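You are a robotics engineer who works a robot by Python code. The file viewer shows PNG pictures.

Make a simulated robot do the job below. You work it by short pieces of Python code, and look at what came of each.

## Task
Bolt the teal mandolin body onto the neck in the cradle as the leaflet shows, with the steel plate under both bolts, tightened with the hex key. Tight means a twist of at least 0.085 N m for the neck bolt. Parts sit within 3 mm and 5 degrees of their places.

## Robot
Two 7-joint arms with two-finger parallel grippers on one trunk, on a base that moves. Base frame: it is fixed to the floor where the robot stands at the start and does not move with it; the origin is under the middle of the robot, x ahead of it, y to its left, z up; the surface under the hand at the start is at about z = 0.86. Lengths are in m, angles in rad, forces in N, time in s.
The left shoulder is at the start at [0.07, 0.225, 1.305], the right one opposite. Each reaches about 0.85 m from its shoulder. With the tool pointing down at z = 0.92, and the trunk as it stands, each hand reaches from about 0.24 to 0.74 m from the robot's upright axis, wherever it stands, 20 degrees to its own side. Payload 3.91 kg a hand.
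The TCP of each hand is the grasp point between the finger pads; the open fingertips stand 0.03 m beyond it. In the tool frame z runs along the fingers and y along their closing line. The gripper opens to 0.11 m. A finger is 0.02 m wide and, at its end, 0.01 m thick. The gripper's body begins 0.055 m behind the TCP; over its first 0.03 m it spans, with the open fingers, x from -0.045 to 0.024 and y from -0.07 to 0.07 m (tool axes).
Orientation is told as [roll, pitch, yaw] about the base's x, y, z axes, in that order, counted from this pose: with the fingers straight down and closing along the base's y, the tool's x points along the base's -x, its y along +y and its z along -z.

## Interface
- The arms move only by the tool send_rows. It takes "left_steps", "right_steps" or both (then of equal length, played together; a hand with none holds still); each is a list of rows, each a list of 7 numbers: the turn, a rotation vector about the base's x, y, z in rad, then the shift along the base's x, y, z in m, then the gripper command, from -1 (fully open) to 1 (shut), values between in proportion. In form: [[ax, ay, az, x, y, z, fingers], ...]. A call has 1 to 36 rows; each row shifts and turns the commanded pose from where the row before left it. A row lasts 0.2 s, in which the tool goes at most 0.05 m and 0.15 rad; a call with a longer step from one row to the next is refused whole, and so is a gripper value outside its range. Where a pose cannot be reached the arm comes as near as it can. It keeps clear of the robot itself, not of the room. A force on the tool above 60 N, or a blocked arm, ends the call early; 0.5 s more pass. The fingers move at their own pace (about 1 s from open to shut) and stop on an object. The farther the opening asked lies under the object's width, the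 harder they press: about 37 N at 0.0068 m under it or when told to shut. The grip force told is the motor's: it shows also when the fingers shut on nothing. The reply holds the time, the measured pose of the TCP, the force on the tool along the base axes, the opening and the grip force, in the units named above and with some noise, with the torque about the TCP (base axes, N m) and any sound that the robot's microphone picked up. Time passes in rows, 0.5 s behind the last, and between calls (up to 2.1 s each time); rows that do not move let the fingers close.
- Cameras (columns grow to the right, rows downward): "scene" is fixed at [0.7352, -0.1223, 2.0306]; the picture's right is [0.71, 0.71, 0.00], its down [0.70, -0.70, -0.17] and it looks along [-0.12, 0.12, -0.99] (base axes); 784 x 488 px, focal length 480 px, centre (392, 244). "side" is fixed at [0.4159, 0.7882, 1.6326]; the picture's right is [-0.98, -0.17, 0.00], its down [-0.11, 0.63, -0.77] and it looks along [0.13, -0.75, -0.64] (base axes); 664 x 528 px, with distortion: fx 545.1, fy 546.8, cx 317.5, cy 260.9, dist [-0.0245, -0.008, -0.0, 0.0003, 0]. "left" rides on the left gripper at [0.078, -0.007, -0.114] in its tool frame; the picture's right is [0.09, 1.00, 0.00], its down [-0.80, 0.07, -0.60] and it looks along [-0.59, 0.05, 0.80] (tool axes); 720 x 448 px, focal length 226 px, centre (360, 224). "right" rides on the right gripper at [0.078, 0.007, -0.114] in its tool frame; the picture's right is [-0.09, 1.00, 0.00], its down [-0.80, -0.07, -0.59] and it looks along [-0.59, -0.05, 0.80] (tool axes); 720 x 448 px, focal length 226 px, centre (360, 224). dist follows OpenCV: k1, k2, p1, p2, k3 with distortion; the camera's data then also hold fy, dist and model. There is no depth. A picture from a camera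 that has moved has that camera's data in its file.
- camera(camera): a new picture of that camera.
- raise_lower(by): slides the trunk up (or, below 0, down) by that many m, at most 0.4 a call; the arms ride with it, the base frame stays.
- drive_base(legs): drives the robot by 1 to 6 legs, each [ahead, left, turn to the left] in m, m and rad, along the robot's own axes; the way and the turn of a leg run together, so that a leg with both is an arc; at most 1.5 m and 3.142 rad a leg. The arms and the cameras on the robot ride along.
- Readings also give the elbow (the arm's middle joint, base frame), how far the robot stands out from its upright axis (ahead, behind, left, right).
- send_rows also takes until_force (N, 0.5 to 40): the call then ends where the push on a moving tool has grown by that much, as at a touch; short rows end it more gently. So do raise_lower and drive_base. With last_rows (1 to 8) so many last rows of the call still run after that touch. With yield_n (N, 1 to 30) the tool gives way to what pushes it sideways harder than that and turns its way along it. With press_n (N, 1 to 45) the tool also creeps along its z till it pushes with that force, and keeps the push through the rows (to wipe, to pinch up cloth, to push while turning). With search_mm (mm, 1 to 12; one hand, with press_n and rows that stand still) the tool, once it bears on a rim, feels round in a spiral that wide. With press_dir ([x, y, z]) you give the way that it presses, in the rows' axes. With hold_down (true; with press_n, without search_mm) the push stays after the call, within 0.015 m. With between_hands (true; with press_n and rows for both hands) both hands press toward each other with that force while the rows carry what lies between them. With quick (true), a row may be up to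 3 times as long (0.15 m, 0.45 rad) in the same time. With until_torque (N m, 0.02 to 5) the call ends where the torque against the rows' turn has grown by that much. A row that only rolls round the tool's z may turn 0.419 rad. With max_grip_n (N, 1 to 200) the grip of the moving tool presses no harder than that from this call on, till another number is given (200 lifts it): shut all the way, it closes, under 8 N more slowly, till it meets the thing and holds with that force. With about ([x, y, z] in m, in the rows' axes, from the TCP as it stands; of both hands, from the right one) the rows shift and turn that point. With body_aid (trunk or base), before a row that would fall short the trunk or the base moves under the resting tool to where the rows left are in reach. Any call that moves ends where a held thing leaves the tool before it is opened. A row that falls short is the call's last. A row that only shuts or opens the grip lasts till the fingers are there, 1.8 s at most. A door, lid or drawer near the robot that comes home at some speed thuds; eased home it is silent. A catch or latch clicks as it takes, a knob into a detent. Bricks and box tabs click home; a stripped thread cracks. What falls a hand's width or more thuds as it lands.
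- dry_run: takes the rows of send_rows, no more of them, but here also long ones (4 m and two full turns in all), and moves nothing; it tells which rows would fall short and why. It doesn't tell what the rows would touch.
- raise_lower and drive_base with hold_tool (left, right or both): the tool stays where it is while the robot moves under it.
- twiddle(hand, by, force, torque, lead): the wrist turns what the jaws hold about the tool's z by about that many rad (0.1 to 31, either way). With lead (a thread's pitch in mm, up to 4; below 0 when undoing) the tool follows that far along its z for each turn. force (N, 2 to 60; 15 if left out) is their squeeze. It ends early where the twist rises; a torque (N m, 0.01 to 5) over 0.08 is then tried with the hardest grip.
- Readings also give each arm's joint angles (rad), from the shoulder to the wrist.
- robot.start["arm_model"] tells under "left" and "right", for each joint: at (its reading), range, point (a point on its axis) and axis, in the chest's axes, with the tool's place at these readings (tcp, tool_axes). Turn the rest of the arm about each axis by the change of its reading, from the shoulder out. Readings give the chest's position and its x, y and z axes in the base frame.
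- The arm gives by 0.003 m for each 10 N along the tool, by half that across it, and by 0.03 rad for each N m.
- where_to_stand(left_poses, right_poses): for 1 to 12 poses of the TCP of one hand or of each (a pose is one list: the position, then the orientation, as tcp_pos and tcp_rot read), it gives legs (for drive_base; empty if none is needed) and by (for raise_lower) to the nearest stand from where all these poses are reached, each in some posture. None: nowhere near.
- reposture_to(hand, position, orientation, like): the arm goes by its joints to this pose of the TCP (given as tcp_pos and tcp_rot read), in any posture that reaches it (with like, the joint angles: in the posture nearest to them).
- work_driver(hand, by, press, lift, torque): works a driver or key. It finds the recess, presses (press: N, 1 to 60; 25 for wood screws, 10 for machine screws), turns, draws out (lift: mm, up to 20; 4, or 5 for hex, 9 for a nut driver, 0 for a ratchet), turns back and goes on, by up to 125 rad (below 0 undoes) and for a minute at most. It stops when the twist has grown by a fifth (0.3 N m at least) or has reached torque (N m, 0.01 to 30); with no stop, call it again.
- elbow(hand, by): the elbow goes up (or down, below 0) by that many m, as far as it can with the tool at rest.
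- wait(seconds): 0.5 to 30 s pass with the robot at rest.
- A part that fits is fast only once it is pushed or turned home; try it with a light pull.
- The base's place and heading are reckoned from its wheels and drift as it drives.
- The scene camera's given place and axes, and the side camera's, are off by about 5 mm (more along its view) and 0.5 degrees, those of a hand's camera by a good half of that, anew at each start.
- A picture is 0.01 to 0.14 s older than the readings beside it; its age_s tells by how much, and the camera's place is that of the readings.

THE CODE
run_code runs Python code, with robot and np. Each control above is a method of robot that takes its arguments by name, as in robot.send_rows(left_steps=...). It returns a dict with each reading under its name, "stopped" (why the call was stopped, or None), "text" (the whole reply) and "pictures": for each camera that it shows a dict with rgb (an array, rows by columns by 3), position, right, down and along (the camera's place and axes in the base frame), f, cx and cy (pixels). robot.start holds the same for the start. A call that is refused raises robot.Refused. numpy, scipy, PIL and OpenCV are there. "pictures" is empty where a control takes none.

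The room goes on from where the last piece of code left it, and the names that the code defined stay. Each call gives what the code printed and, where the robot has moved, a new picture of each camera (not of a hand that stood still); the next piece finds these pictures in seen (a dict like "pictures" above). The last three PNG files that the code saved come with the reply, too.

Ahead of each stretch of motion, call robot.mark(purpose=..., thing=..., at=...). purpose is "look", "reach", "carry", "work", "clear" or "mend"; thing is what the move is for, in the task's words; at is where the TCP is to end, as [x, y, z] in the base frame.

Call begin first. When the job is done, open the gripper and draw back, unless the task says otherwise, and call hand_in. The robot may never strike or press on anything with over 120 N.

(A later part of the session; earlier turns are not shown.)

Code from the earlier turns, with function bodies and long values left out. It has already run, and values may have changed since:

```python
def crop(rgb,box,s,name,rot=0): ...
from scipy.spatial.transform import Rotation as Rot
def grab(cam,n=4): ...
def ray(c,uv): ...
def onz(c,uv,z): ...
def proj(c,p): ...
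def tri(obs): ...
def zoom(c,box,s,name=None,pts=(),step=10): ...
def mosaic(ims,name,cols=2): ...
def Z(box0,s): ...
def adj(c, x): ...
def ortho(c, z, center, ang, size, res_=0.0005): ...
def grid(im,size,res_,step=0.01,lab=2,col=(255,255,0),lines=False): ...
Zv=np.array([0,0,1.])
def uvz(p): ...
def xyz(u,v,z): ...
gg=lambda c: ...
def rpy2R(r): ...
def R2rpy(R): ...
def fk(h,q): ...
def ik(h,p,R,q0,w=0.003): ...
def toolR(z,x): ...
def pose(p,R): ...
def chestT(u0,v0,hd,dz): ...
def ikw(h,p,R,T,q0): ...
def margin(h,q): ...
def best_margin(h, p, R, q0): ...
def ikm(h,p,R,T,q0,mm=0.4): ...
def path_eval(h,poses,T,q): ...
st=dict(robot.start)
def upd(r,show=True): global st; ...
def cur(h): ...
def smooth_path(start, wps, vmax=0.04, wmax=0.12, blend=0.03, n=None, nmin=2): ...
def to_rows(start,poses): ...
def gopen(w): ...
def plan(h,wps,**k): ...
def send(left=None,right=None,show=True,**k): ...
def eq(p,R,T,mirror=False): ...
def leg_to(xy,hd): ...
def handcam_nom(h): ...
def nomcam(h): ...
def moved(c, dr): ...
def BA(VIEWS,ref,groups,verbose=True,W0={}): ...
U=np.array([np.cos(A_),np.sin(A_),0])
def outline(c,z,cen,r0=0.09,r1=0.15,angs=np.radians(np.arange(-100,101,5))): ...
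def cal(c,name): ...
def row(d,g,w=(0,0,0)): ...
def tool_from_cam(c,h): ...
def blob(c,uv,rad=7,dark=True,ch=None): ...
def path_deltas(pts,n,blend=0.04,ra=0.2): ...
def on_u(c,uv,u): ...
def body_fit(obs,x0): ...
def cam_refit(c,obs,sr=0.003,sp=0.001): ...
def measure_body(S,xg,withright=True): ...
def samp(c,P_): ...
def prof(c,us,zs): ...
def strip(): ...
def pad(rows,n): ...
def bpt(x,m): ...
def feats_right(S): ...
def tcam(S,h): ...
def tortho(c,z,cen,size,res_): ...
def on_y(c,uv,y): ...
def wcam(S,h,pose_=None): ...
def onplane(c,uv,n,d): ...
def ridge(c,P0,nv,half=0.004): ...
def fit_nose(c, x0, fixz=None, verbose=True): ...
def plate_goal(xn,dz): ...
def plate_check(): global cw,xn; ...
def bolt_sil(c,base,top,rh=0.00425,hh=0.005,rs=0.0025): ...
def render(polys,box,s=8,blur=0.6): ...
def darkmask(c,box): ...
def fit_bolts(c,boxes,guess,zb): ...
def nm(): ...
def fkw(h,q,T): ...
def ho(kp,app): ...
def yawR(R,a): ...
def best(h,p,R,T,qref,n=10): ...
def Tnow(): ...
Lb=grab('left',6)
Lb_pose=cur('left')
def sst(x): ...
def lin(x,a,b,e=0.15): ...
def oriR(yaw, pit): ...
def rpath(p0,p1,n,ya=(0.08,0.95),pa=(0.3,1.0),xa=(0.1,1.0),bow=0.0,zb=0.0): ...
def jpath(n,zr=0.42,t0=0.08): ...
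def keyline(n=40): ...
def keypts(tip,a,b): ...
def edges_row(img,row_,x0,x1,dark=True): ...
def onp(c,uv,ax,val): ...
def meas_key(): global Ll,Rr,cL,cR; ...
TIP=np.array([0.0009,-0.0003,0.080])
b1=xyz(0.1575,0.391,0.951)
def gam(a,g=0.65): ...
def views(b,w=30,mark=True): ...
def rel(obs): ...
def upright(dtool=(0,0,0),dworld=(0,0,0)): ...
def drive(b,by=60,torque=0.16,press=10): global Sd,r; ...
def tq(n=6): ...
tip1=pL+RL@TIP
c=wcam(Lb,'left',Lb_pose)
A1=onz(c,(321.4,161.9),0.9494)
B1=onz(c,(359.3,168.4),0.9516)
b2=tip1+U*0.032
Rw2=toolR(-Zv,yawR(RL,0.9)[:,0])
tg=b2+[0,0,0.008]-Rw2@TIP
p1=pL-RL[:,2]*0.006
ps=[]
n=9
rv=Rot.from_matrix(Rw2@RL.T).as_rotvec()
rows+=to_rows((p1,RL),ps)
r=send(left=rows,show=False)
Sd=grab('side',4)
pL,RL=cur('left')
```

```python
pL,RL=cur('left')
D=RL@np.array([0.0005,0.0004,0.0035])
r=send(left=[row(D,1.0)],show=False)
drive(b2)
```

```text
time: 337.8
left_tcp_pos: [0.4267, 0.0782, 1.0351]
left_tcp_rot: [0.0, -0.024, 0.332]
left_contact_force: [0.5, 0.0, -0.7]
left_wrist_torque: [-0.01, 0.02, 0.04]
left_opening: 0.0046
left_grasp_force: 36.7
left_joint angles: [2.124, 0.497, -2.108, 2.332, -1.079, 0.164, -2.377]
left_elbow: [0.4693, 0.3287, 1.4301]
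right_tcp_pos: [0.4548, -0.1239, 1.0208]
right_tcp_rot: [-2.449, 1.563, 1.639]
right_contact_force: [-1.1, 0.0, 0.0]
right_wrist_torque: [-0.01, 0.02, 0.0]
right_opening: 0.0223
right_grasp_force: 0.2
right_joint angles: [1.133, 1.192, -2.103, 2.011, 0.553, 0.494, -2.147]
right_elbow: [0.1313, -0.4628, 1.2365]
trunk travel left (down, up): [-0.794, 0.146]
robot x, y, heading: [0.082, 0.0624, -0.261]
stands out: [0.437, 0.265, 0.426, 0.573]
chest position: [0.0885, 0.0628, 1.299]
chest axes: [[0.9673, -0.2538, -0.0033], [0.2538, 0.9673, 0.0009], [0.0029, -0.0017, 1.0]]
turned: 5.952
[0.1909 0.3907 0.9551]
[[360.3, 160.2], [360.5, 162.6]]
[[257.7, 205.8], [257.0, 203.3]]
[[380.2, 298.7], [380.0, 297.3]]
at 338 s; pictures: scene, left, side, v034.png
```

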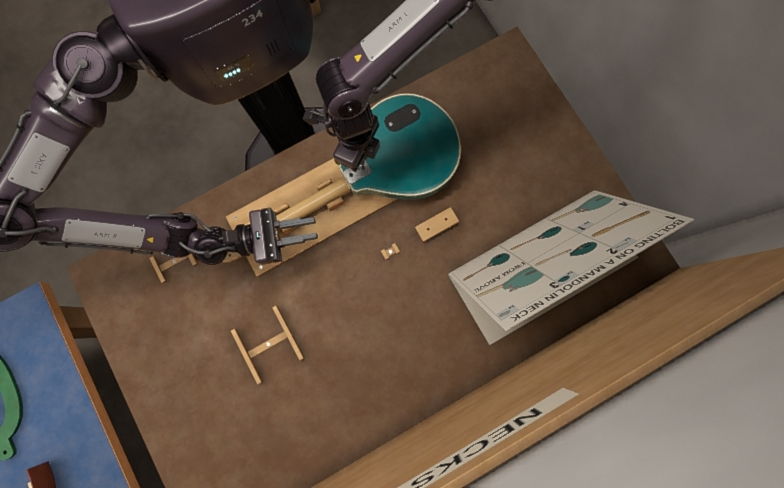

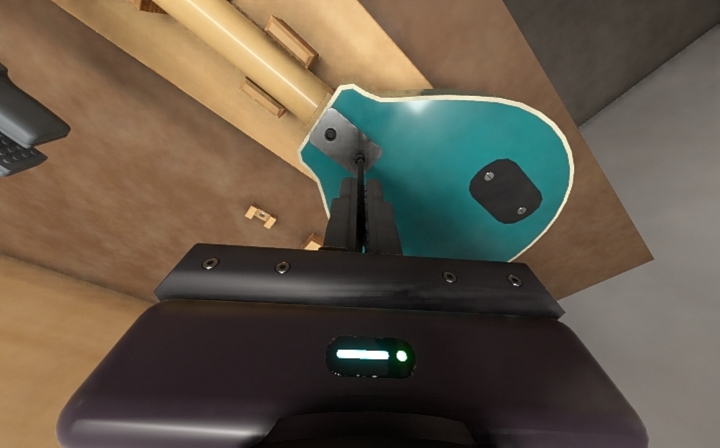

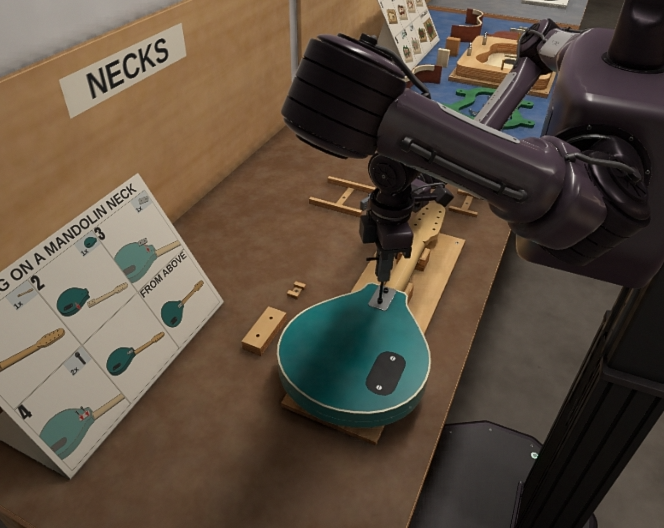

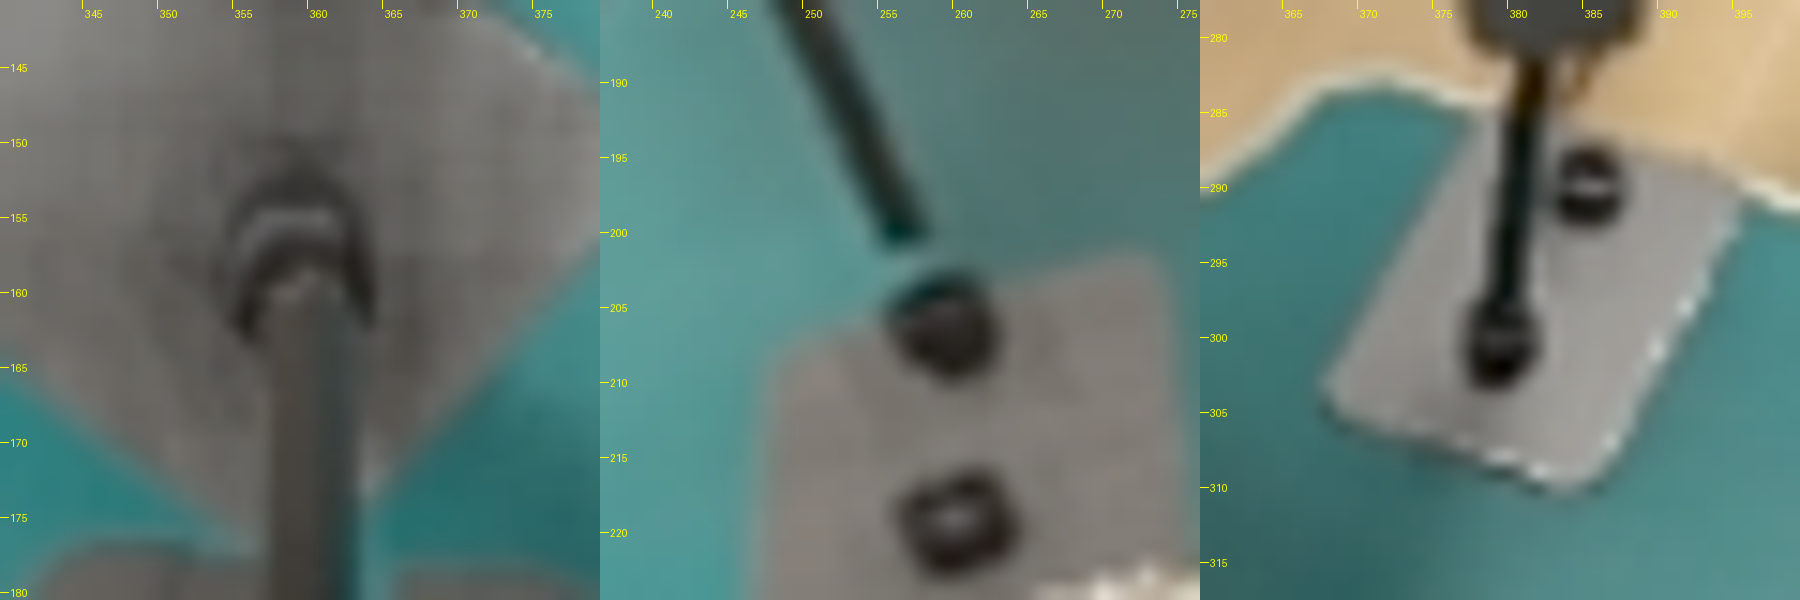

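```python
upright((0,-0.0006,0.001))
meas_key(); Sd=grab('side',4)
pL,RL=cur('left'); print(np.round(uvz(pL+RL@TIP),4),st['left_tcp_rot'])
views(b2,20,False)
```

```text
[0.1908 0.3911 0.9548] [0.003, -0.002, 0.33]
[[360.6, 160.2], [360.5, 162.6]]
[[257.5, 205.4], [257.2, 203.0]]
[[380.2, 298.7], [379.8, 297.4]]
at 338 s; pictures: scene, right, side, v035.png
```

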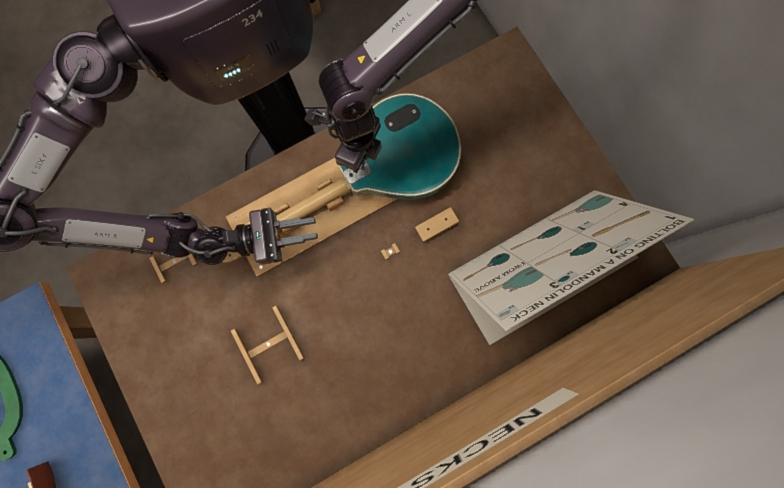

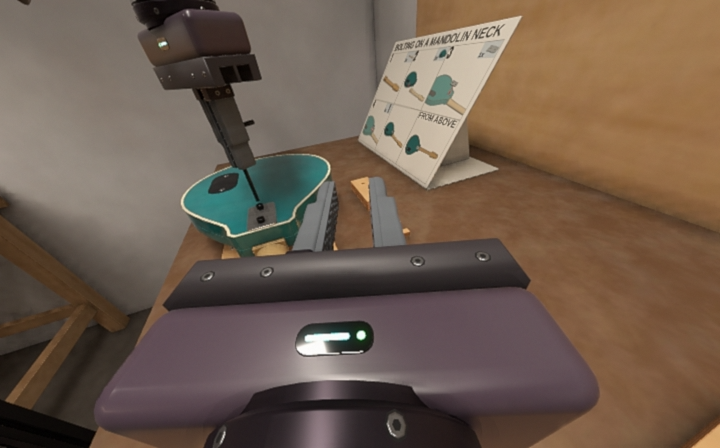

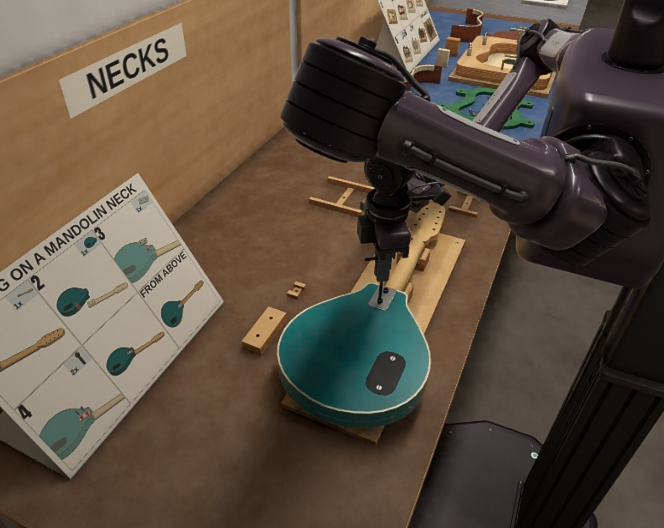

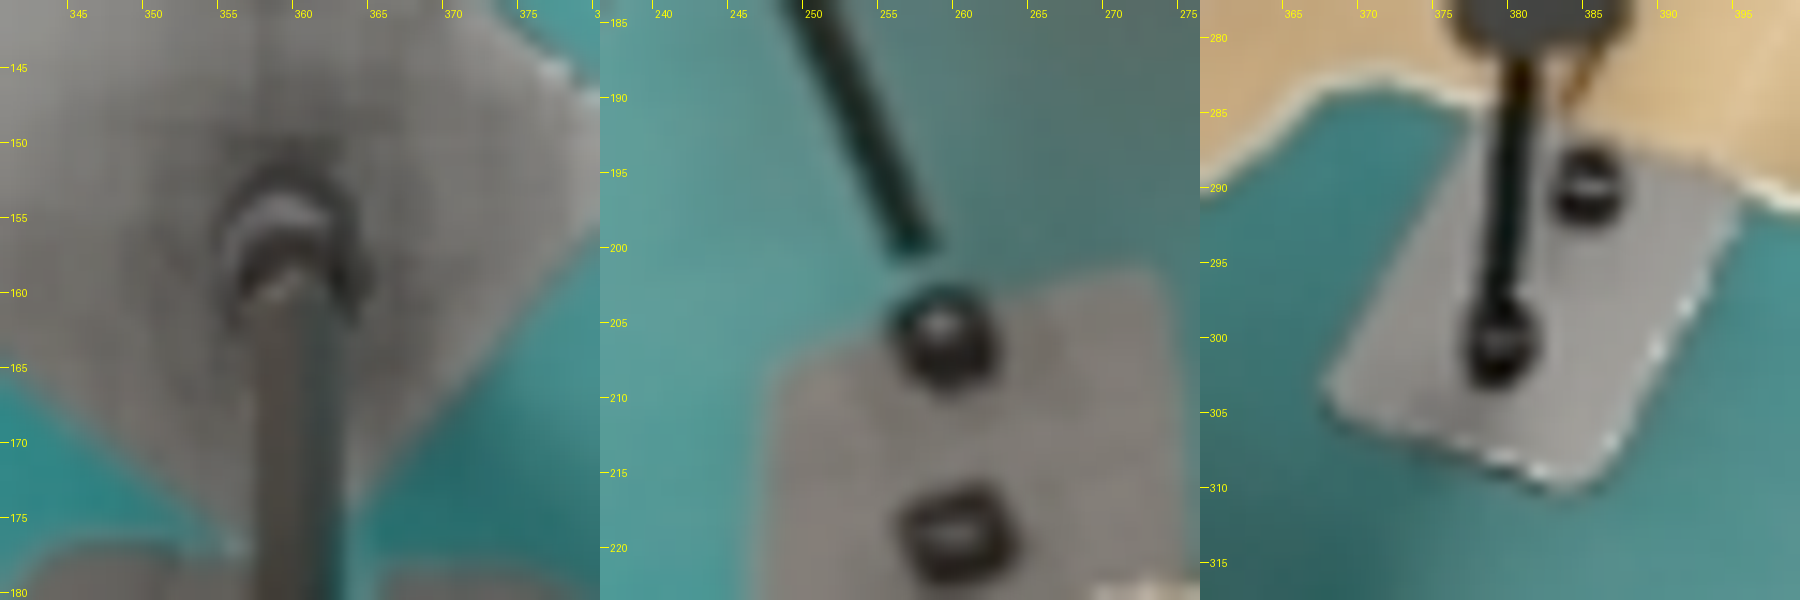

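```python
drive(b2)
```

```text
time: 392.5
left_tcp_pos: [0.4265, 0.076, 1.0332]
left_tcp_rot: [0.0, -0.023, 0.431]
left_contact_force: [-0.6, -0.2, 0.0]
left_wrist_torque: [0.01, 0.01, 0.03]
left_opening: 0.0046
left_grasp_force: 37.1
left_joint angles: [2.136, 0.473, -2.138, 2.325, -1.047, 0.161, -2.269]
left_elbow: [0.4687, 0.3244, 1.4409]
right_tcp_pos: [0.4548, -0.1239, 1.0207]
right_tcp_rot: [-2.431, 1.564, 1.659]
right_contact_force: [0.0, -0.1, -0.2]
right_wrist_torque: [-0.01, 0.03, -0.03]
right_opening: 0.0223
right_grasp_force: 0.1
right_joint angles: [1.129, 1.189, -2.103, 2.007, 0.555, 0.494, -2.147]
right_elbow: [0.1302, -0.4628, 1.2392]
trunk travel left (down, up): [-0.796, 0.144]
robot x, y, heading: [0.082, 0.0624, -0.261]
stands out: [0.437, 0.265, 0.42, 0.573]
chest position: [0.0885, 0.0615, 1.3007]
chest axes: [[0.9673, -0.2537, -0.0033], [0.2537, 0.9673, 0.001], [0.0029, -0.0018, 1.0]]
turned: 2.985
[0.1887 0.391  0.9532]
[[362.3, 162.5], [360.5, 162.6]]
[[257.9, 205.5], [257.9, 204.8]]
[[380.2, 298.7], [380.2, 297.3]]
at 393 s; pictures: scene, right, left, side, v036.png
```

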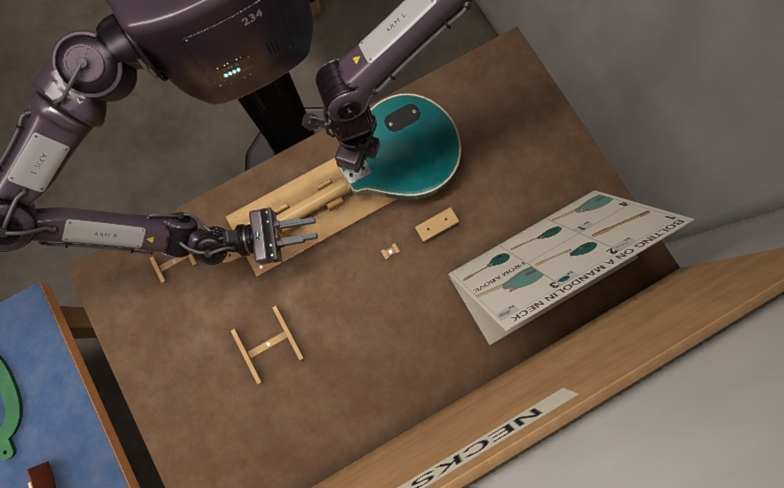

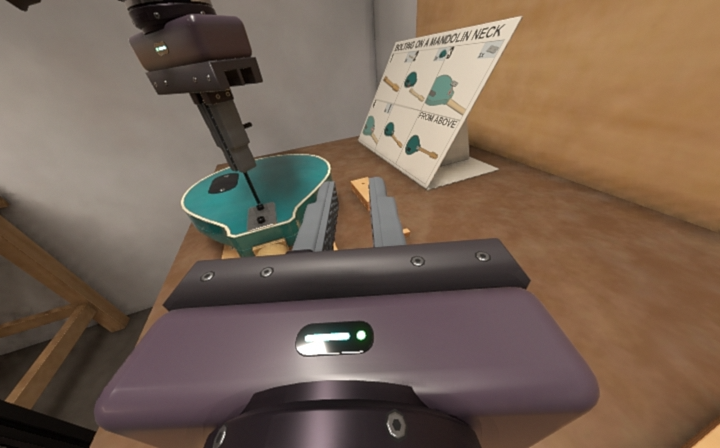

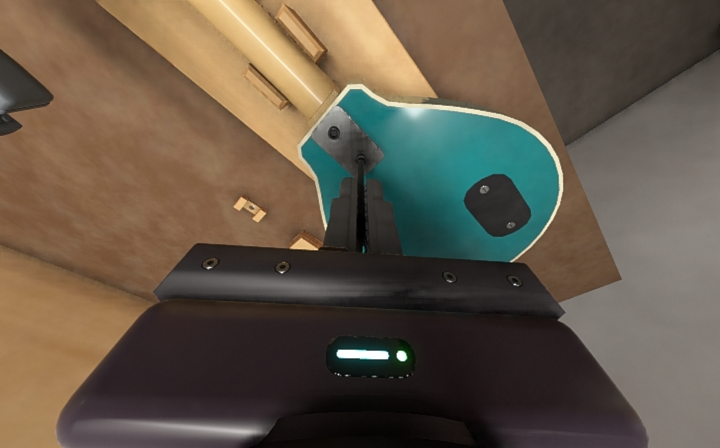

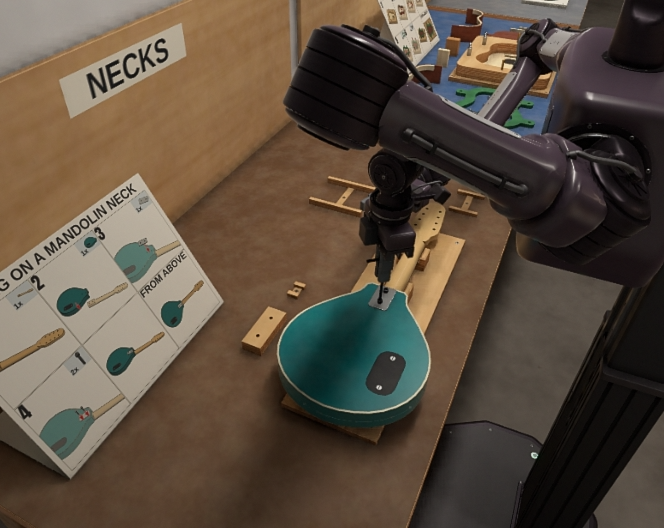

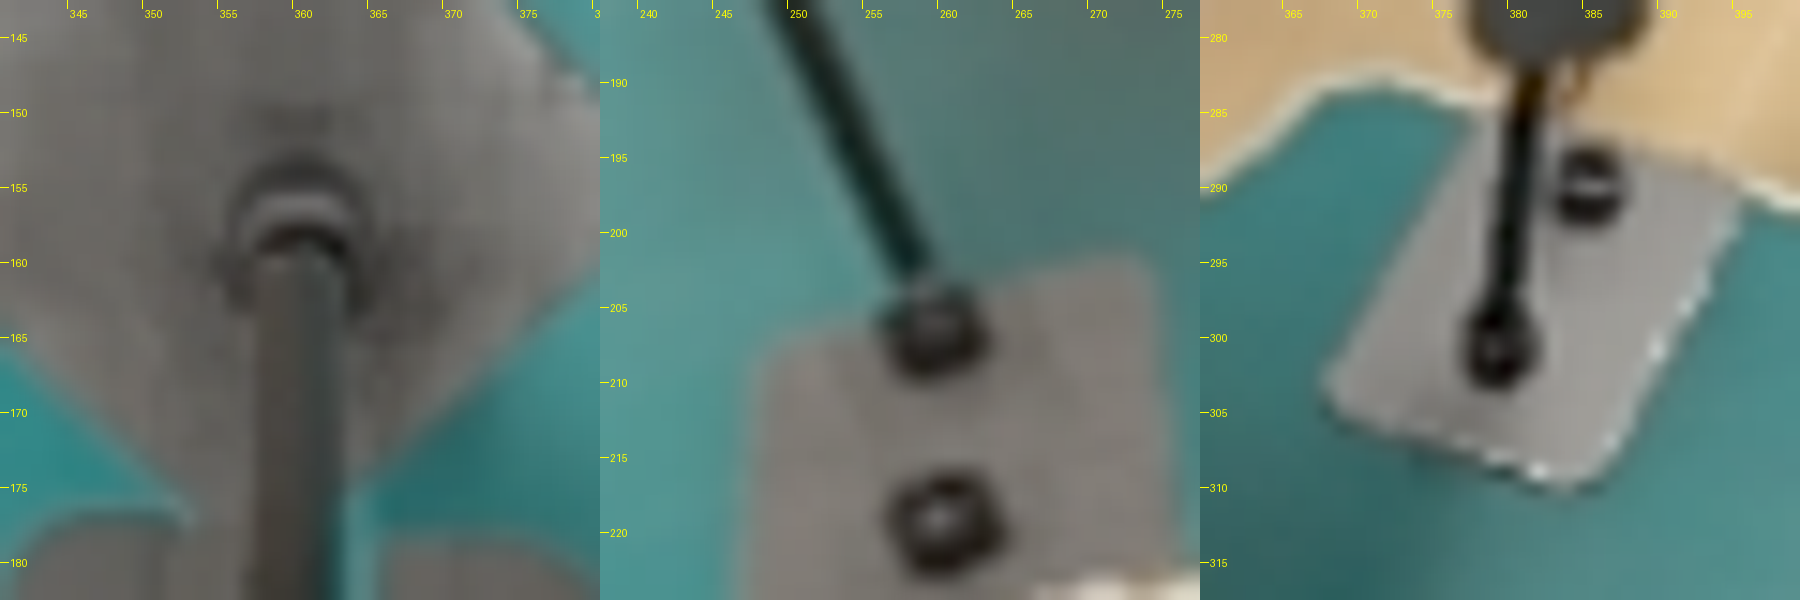

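```python
upright((0,0.0,0.0))
meas_key(); Sd=grab('side',4)
pL,RL=cur('left'); print(np.round(uvz(pL+RL@TIP),4),st['left_tcp_rot'])
views(b2,20,False)
```

```text
[0.1874 0.3921 0.9518] [-0.005, 0.005, 0.432]
[[364.3, 163.4], [360.5, 162.6]]
[[257.8, 205.3], [259.0, 205.8]]
[[380.2, 298.7], [379.9, 297.2]]
at 393 s; pictures: scene, side, v037.png
```

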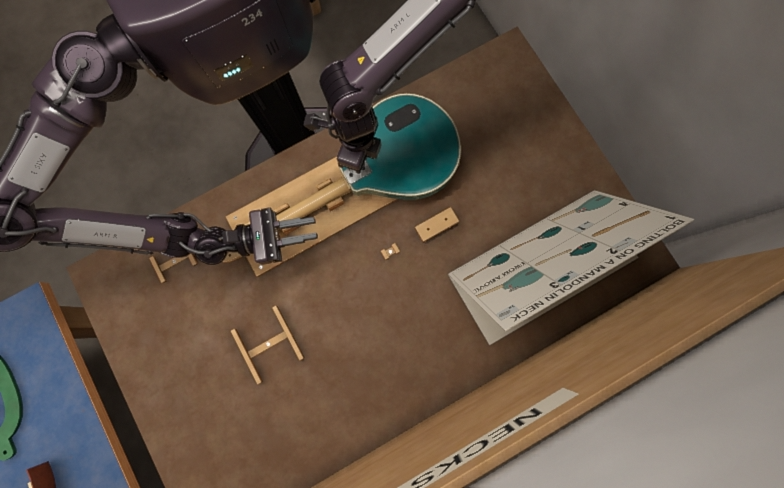

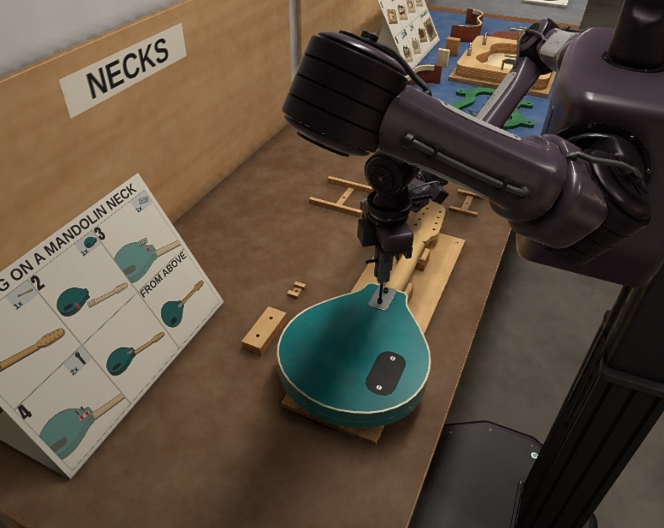

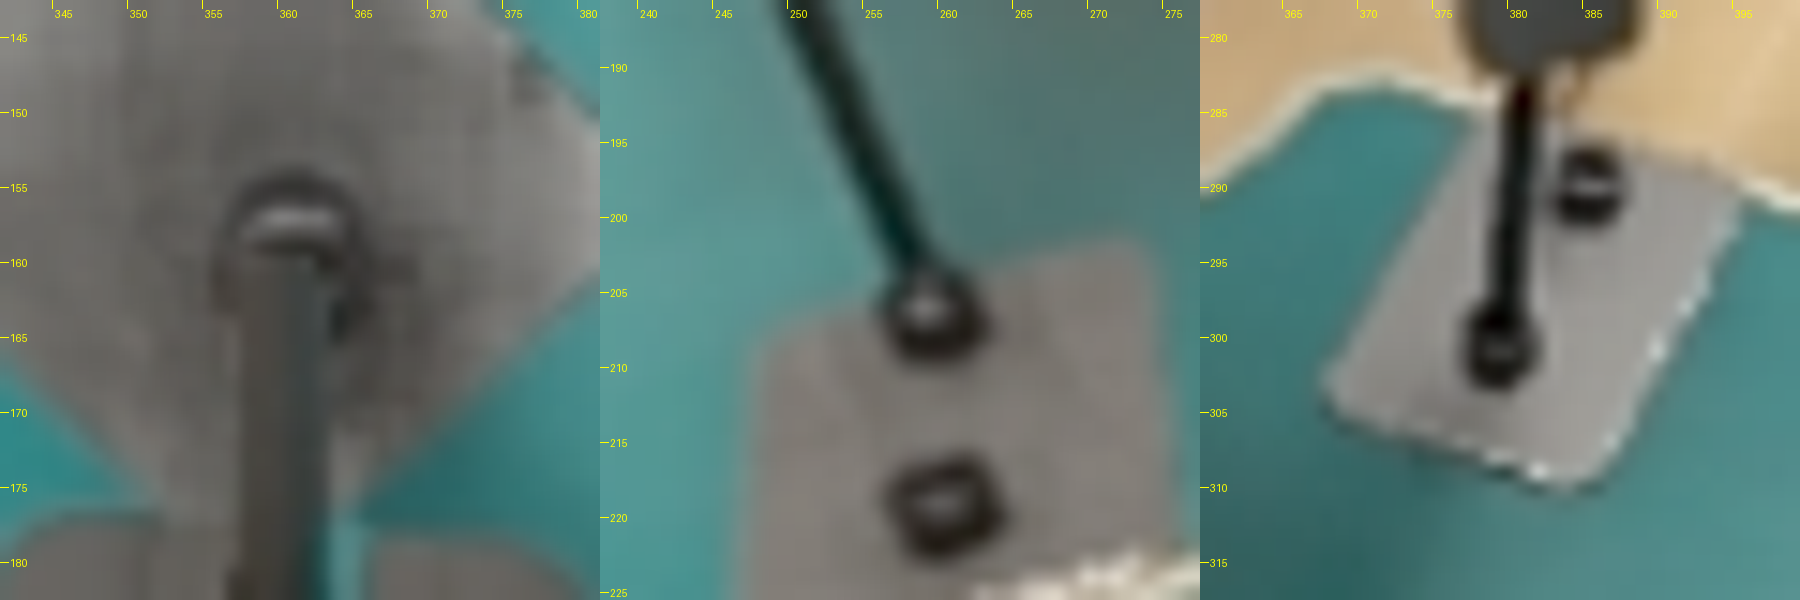

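```python
drive(b2)
```

```text
time: 452.3
left_tcp_pos: [0.4289, 0.0784, 1.0301]
left_tcp_rot: [-0.004, -0.021, 0.327]
left_contact_force: [-0.1, -0.4, 0.2]
left_wrist_torque: [0.01, -0.01, -0.03]
left_opening: 0.0046
left_grasp_force: 37.0
left_joint angles: [2.063, 0.524, -2.07, 2.325, -1.124, 0.129, -2.402]
left_elbow: [0.4774, 0.3342, 1.4168]
right_tcp_pos: [0.4548, -0.124, 1.0207]
right_tcp_rot: [-2.43, 1.565, 1.657]
right_contact_force: [-0.1, -0.1, 0.3]
right_wrist_torque: [-0.01, 0.0, -0.01]
right_opening: 0.0223
right_grasp_force: 0.1
right_joint angles: [1.133, 1.19, -2.103, 2.009, 0.553, 0.494, -2.147]
right_elbow: [0.1356, -0.4641, 1.2363]
trunk travel left (down, up): [-0.792, 0.148]
robot x, y, heading: [0.082, 0.0624, -0.261]
stands out: [0.438, 0.265, 0.432, 0.573]
chest position: [0.089, 0.062, 1.2988]
chest axes: [[0.9673, -0.2538, -0.0033], [0.2538, 0.9673, 0.0009], [0.003, -0.0017, 1.0]]
turned: 2.286
[0.1913 0.3928 0.9501]
[[361.4, 160.5], [360.5, 162.6]]
[[257.3, 205.5], [259.6, 205.6]]
[[380.2, 298.7], [378.7, 299.1]]
at 452 s; pictures: scene, left, side, v038.png
```

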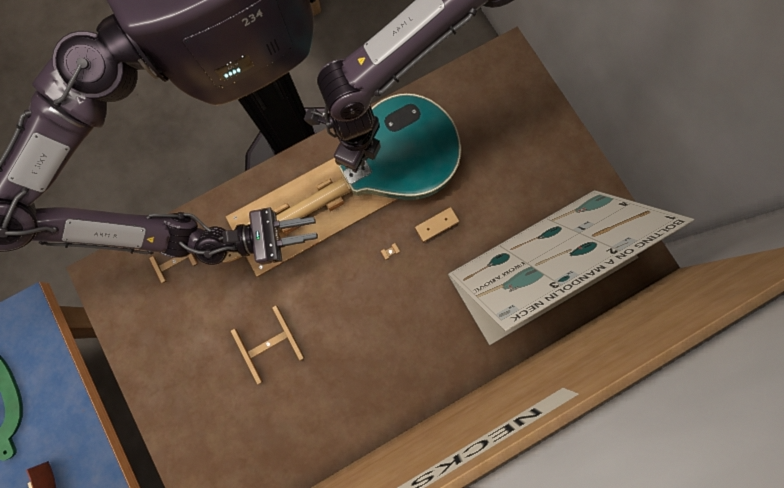

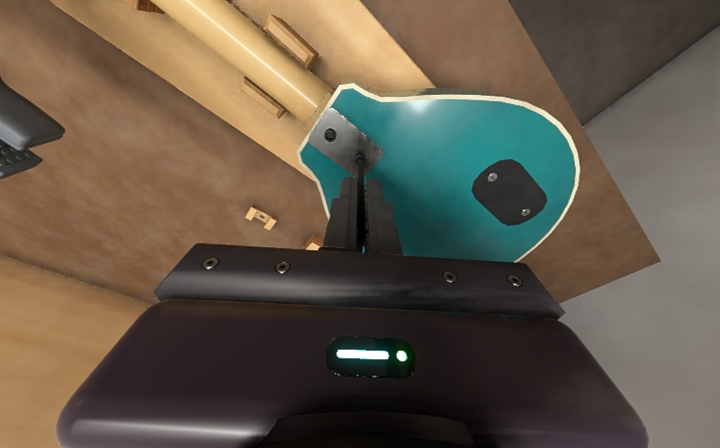

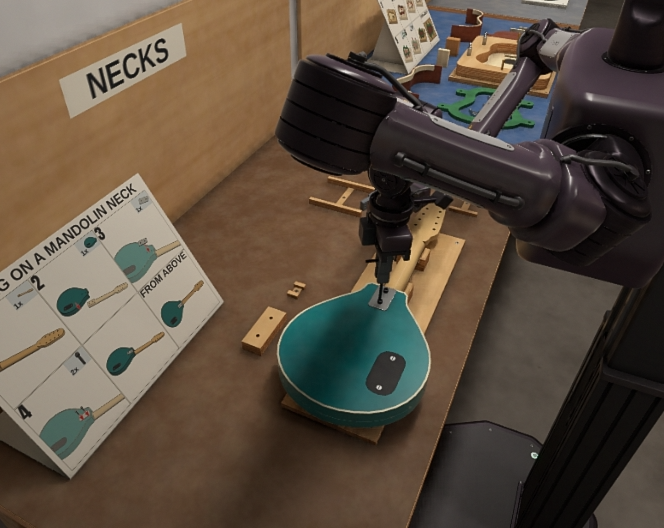

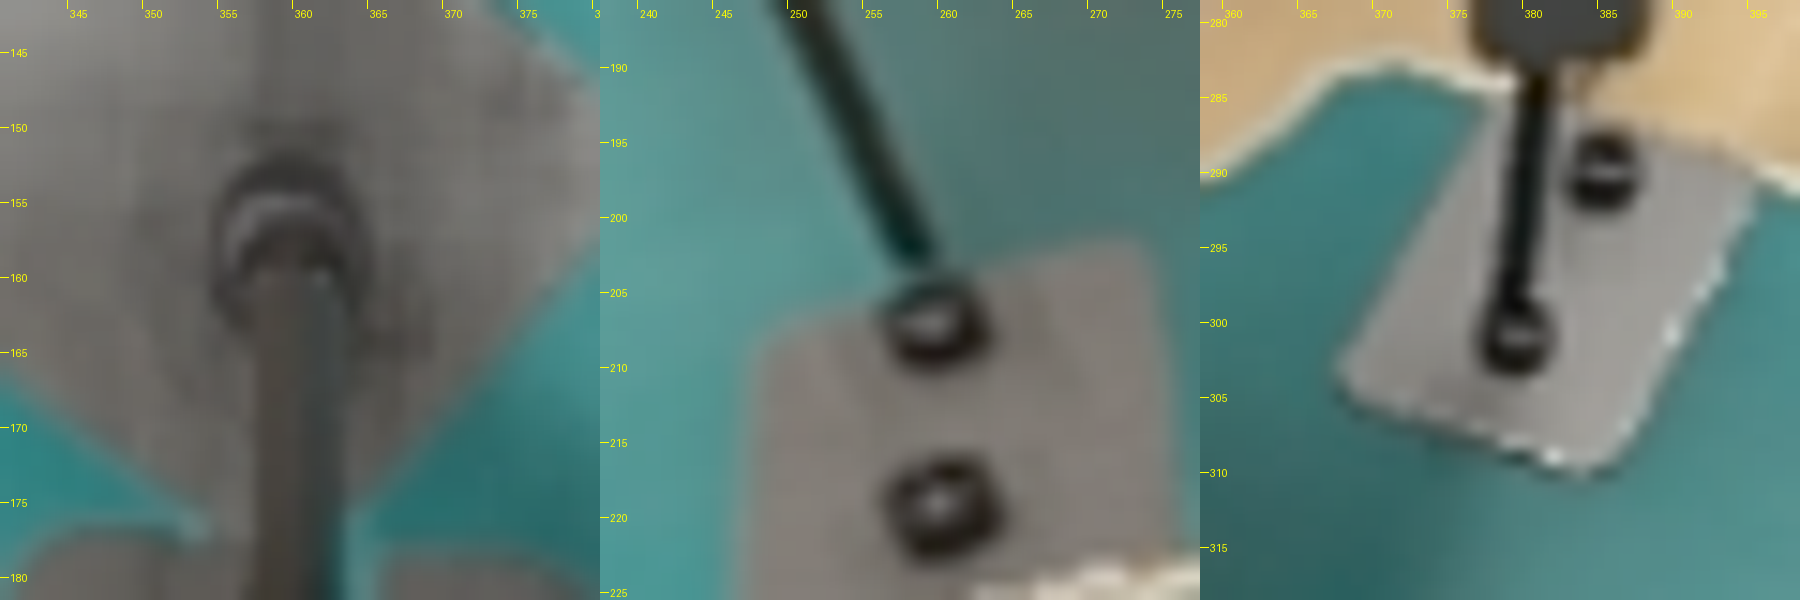

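```python
upright((0.0003,0.0,-0.001))
meas_key(); Sd=grab('side',4)
pL,RL=cur('left'); print(np.round(uvz(pL+RL@TIP),4),st['left_tcp_rot'])
views(b2,20,False)
```

```text
[0.1902 0.3919 0.9526] [0.004, -0.002, 0.327]
[[361.7, 160.9], [360.5, 162.6]]
[[257.5, 205.6], [258.4, 204.6]]
[[380.2, 298.7], [379.4, 297.9]]
at 453 s; pictures: scene, side, v039.png
```

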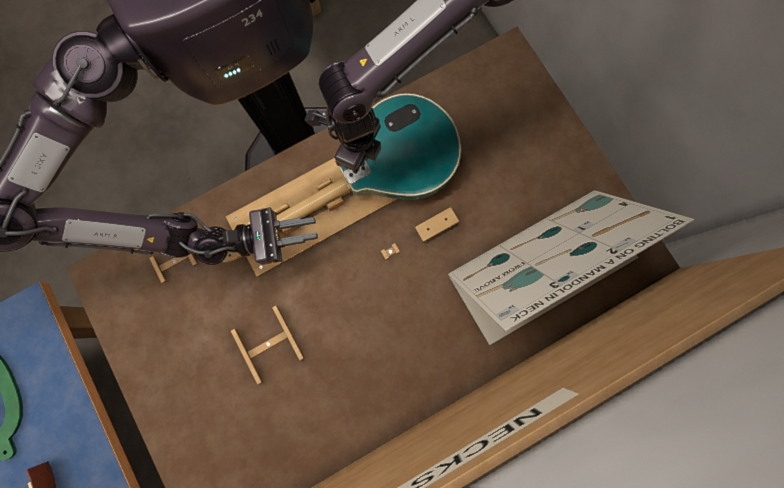

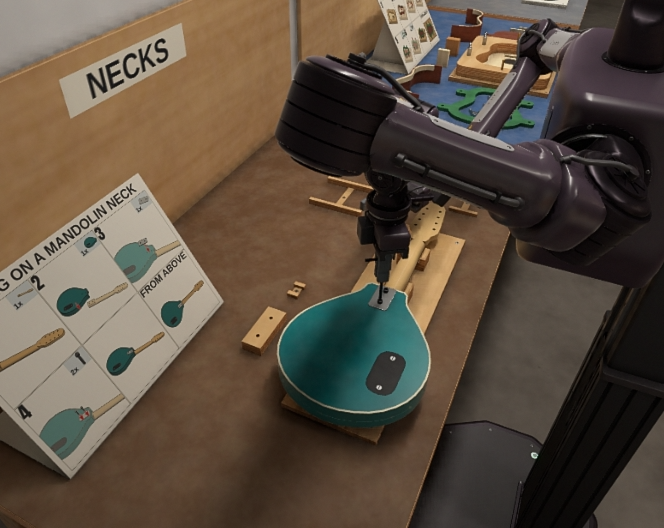

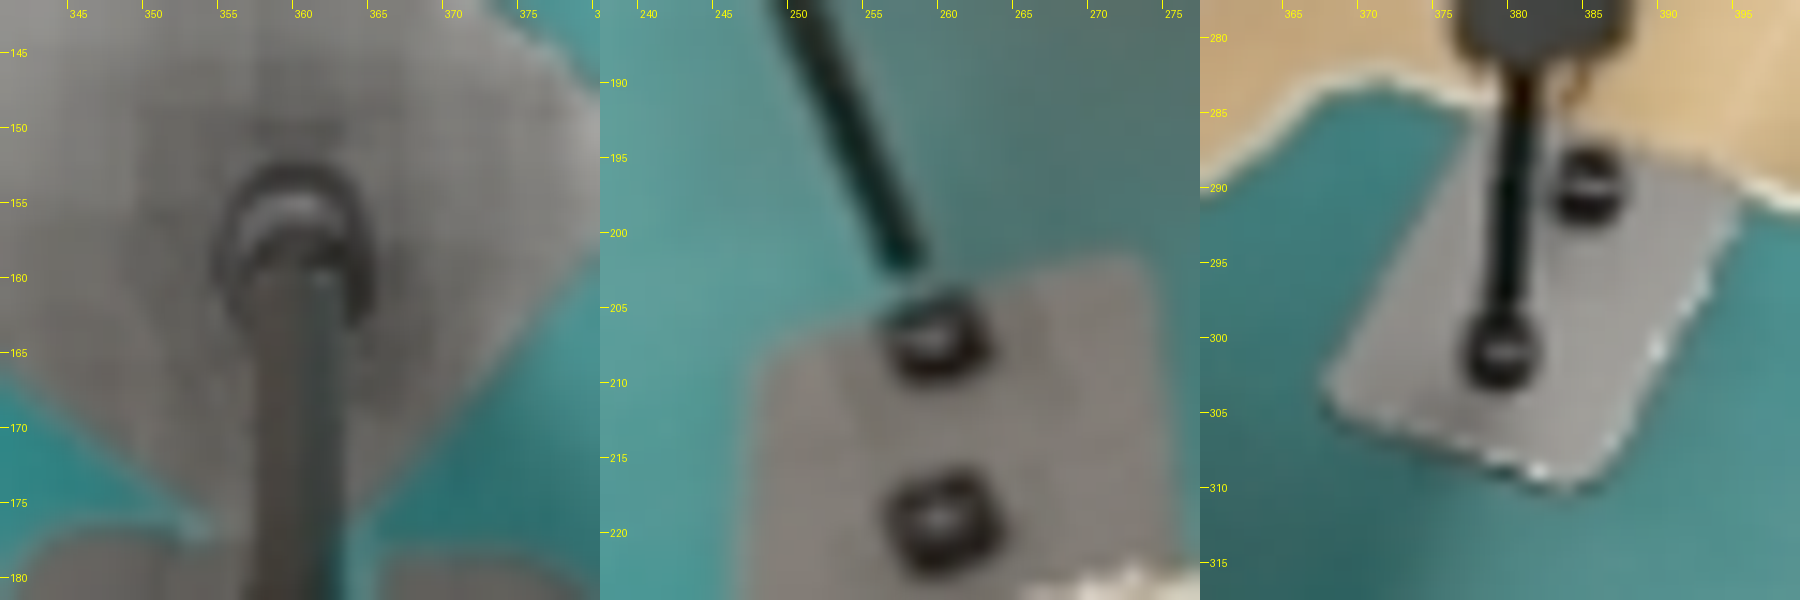

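```python
drive(b2,by=20)
```

```text
time: 489.6
left_tcp_pos: [0.4285, 0.0771, 1.0241]
left_tcp_rot: [0.002, -0.025, -2.339]
left_contact_force: [-1.4, 0.1, -0.4]
left_wrist_torque: [-0.11, 0.16, 0.02]
left_opening: 0.0046
left_grasp_force: 36.9
left_joint angles: [1.906, 0.6, -1.95, 2.297, -1.229, 0.091, 1.148]
left_elbow: [0.4868, 0.352, 1.3764]
right_tcp_pos: [0.4547, -0.1238, 1.0207]
right_tcp_rot: [-2.446, 1.563, 1.645]
right_contact_force: [0.3, 0.8, 0.3]
right_wrist_torque: [0.01, -0.01, 0.0]
right_opening: 0.0223
right_grasp_force: 0.0
right_joint angles: [1.133, 1.19, -2.103, 2.011, 0.553, 0.494, -2.145]
right_elbow: [0.1315, -0.4656, 1.235]
trunk travel left (down, up): [-0.794, 0.146]
robot x, y, heading: [0.082, 0.0624, -0.261]
stands out: [0.437, 0.265, 0.45, 0.573]
chest position: [0.0879, 0.062, 1.2976]
chest axes: [[0.9672, -0.2539, -0.003], [0.2539, 0.9672, 0.0008], [0.0027, -0.0016, 1.0]]
turned: 0.087
stopped: the twist has grown
[0.1891 0.3911 0.9441]
[[359.0, 165.2], [360.5, 162.6]]
[[258.2, 205.6], [260.7, 210.4]]
[[380.2, 298.7], [379.7, 301.1]]
at 490 s; pictures: scene, left, side, v040.png
```

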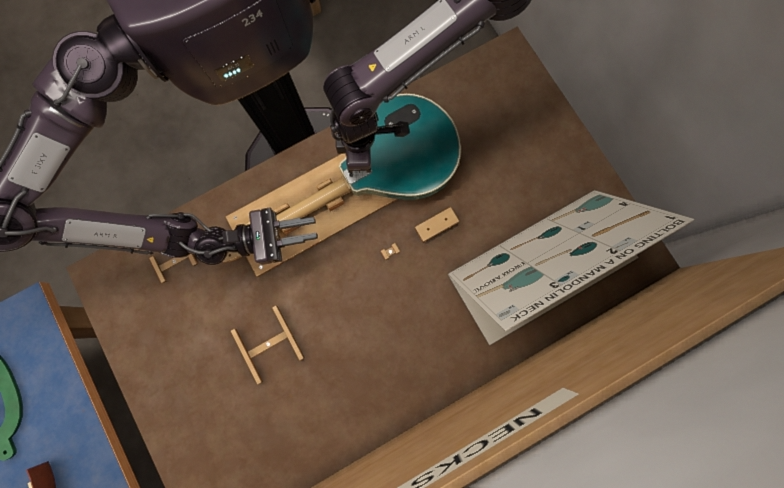

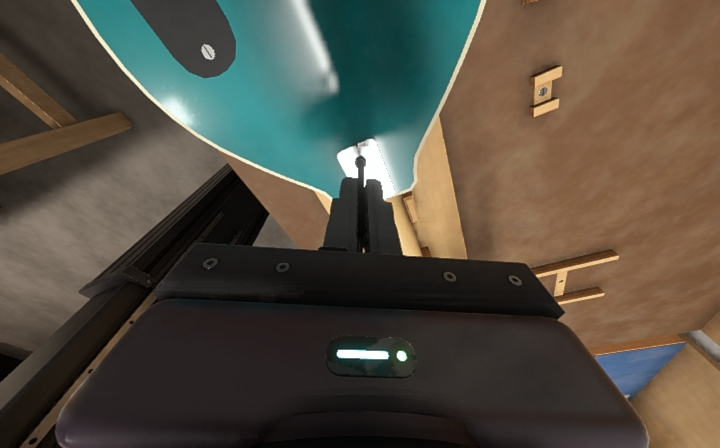

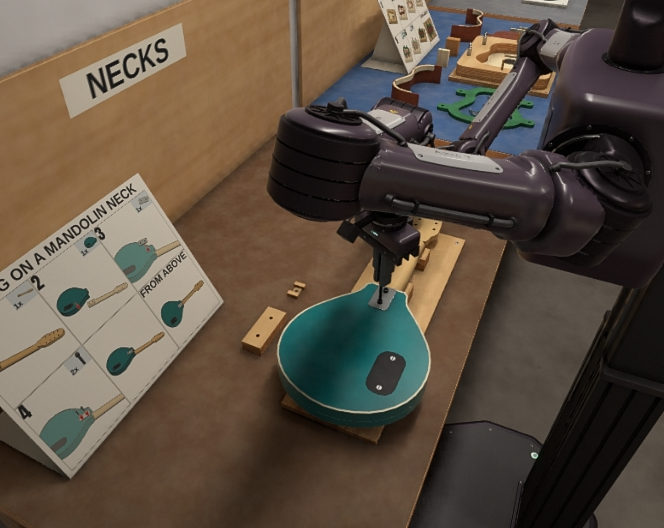

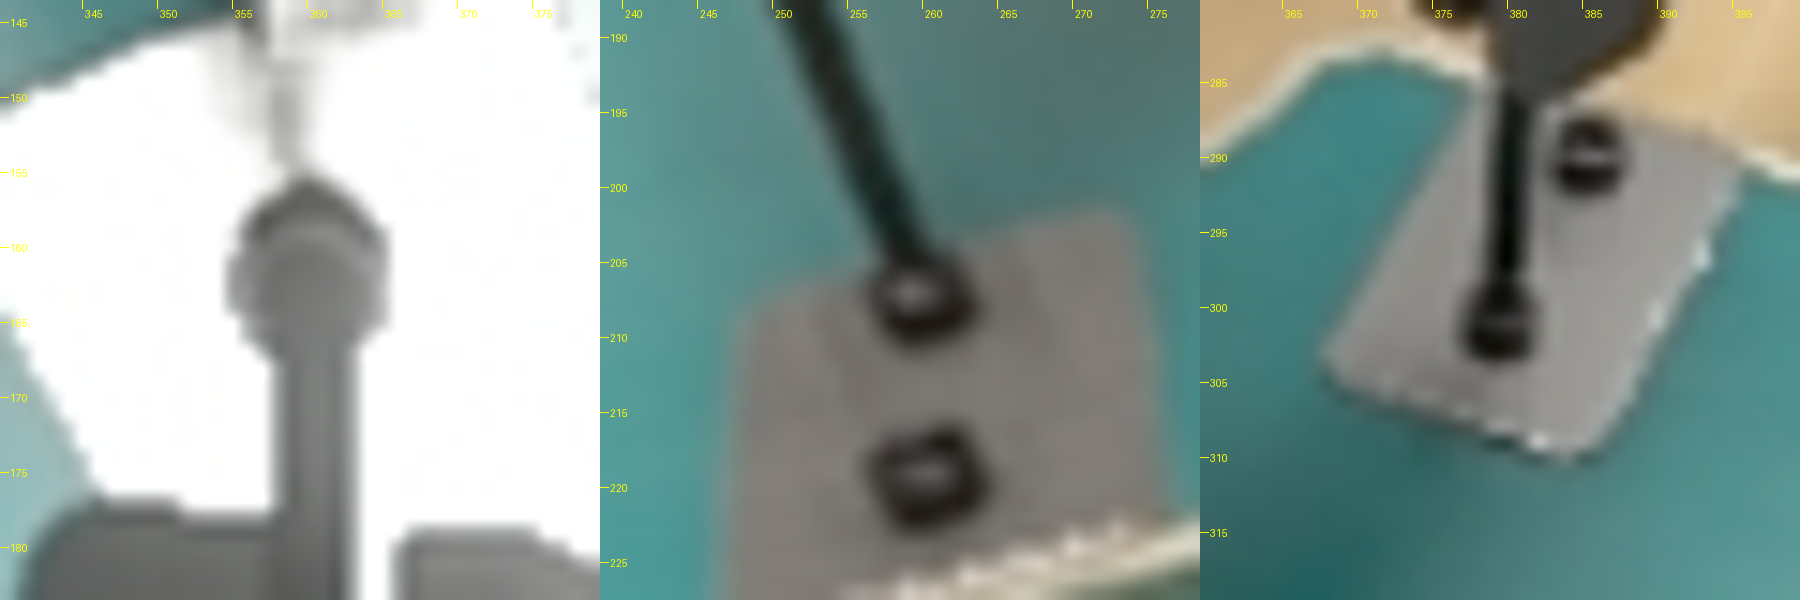

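```python
pL,RL=cur('left')
rows=[row([0,0,0],1.0,RL[:,2]*0.012) for i in range(30)]
r=send(left=rows,until_torque=0.12,about=[float(x) for x in RL@TIP])
print('turned',Rot.from_matrix(cur('left')[1]@RL.T).as_rotvec()); pL,RL=cur('left'); print(np.round(uvz(pL+RL@TIP),4))
```

```text
time: 490.7
left_tcp_pos: [0.4269, 0.0773, 1.024]
left_tcp_rot: [0.012, -0.027, -2.359]
left_contact_force: [-0.1, -0.8, 1.5]
left_wrist_torque: [-0.05, 0.0, 0.04]
left_opening: 0.0046
left_grasp_force: 37.1
left_joint angles: [1.906, 0.609, -1.95, 2.307, -1.223, 0.08, 1.129]
left_elbow: [0.4867, 0.3518, 1.3783]
right_tcp_pos: [0.4547, -0.1237, 1.0207]
right_tcp_rot: [-2.422, 1.563, 1.668]
right_contact_force: [0.1, -0.4, 0.1]
right_wrist_torque: [0.02, -0.01, 0.05]
right_opening: 0.0223
right_grasp_force: 0.1
right_joint angles: [1.133, 1.19, -2.103, 2.011, 0.553, 0.494, -2.145]
right_elbow: [0.1315, -0.4656, 1.235]
left joints allow a turn about the tool's z of: [4.189, -1.92]
trunk travel left (down, up): [-0.794, 0.146]
robot x, y, heading: [0.082, 0.0624, -0.261]
stands out: [0.437, 0.265, 0.453, 0.573]
chest position: [0.0882, 0.0621, 1.2977]
chest axes: [[0.9672, -0.2538, -0.0031], [0.2538, 0.9673, 0.0007], [0.0028, -0.0015, 1.0]]
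stopped in row 4 (left hand): the torque grew by the amount asked; the commanded pose is now the measured one
turned [-0.0084 -0.0057 -0.0197]
[0.1883 0.3901 0.944 ]
at 491 s; pictures: scene, side
```

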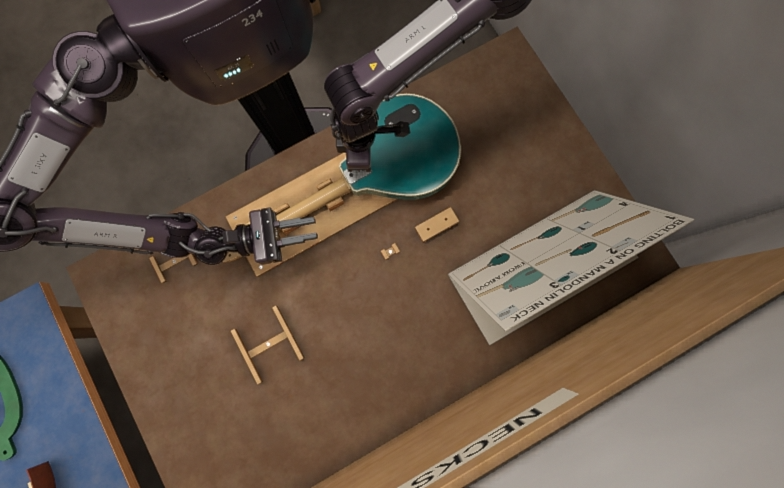

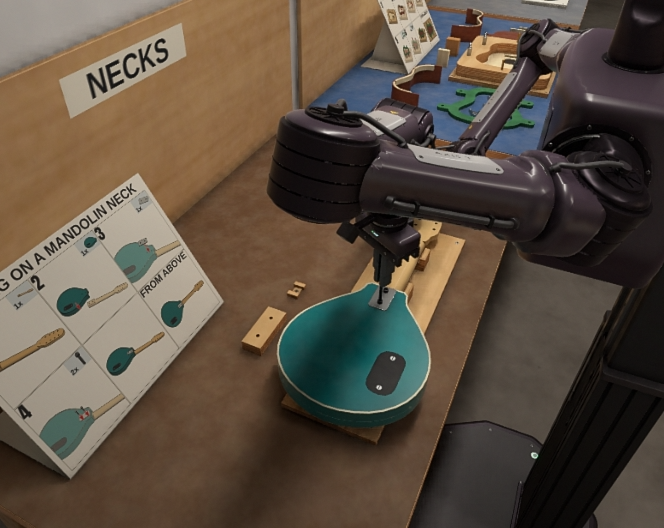

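```python
pL,RL=cur('left')
b1=xyz(0.1577,0.3899,0.947)
Rw3=rpy2R([0,0,1.775+np.pi/3])
tg=b1+[0,0,0.005]-Rw3@TIP
robot.mark(purpose='carry',thing='hex key',at=[float(x) for x in tg])
rows=[row(-RL[:,2]*d,1.0) for d in (0.002,0.004)]
p1=pL-RL[:,2]*0.006; ps=[]; n=10; rv=Rot.from_matrix(Rw3@RL.T).as_rotvec(); print(rv)
for i in range(1,n+1):
    t=i/n; p=p1+(tg-p1)*sst((t-0.05)/0.9); p[2]=p1[2]+(tg[2]+0.004-p1[2])*lin(t,-0.1,0.3,0.3)-0.004*sst((t-0.65)/0.35)
    ps.append((p,Rot.from_rotvec(rv*lin(t,0,1,0.2)).as_matrix()@RL,1.0))
rows+=to_rows((p1,RL),ps); print(np.round(np.array(rows)[:,2:6],4).tolist())
r=send(left=rows,show=False); print(r['stopped'],st['left_opening'],st['left_contact_force'])
meas_key(); Sd=grab('side',4)
pL,RL=cur('left'); print(np.round(uvz(pL+RL@TIP),4),st['left_tcp_rot'])
views(b1,20,False)
```

```text
[ 0.0188 -0.0248 -1.1021]
[[0.0, 0.0, 0.0001, 0.002], [0.0, 0.0, 0.0001, 0.004], [-0.0344, -0.0001, -0.0003, 0.003], [-0.1033, -0.0006, -0.002, 0.0021], [-0.1378, -0.0011, -0.0035, 0.0009], [-0.1378, -0.0015, -0.0046, 0.0], [-0.1378, -0.0016, -0.0051, 0.0], [-0.1378, -0.0016, -0.0051, 0.0], [-0.1378, -0.0015, -0.0046, -0.0002], [-0.1378, -0.0011, -0.0035, -0.0014], [-0.1033, -0.0006, -0.002, -0.0016], [-0.0344, -0.0001, -0.0003, -0.0008]]
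None 0.0074 [3.8, 3.5, -0.8]
[0.16   0.3925 0.9537] [-0.011, 0.0, 2.838]
[[362.9, 162.7], [360.5, 162.6]]
[[257.8, 220.0], [258.0, 214.1]]
[[386.5, 289.4], [385.0, 287.0]]
at 493 s; pictures: scene, right, left, side, v041.png
```

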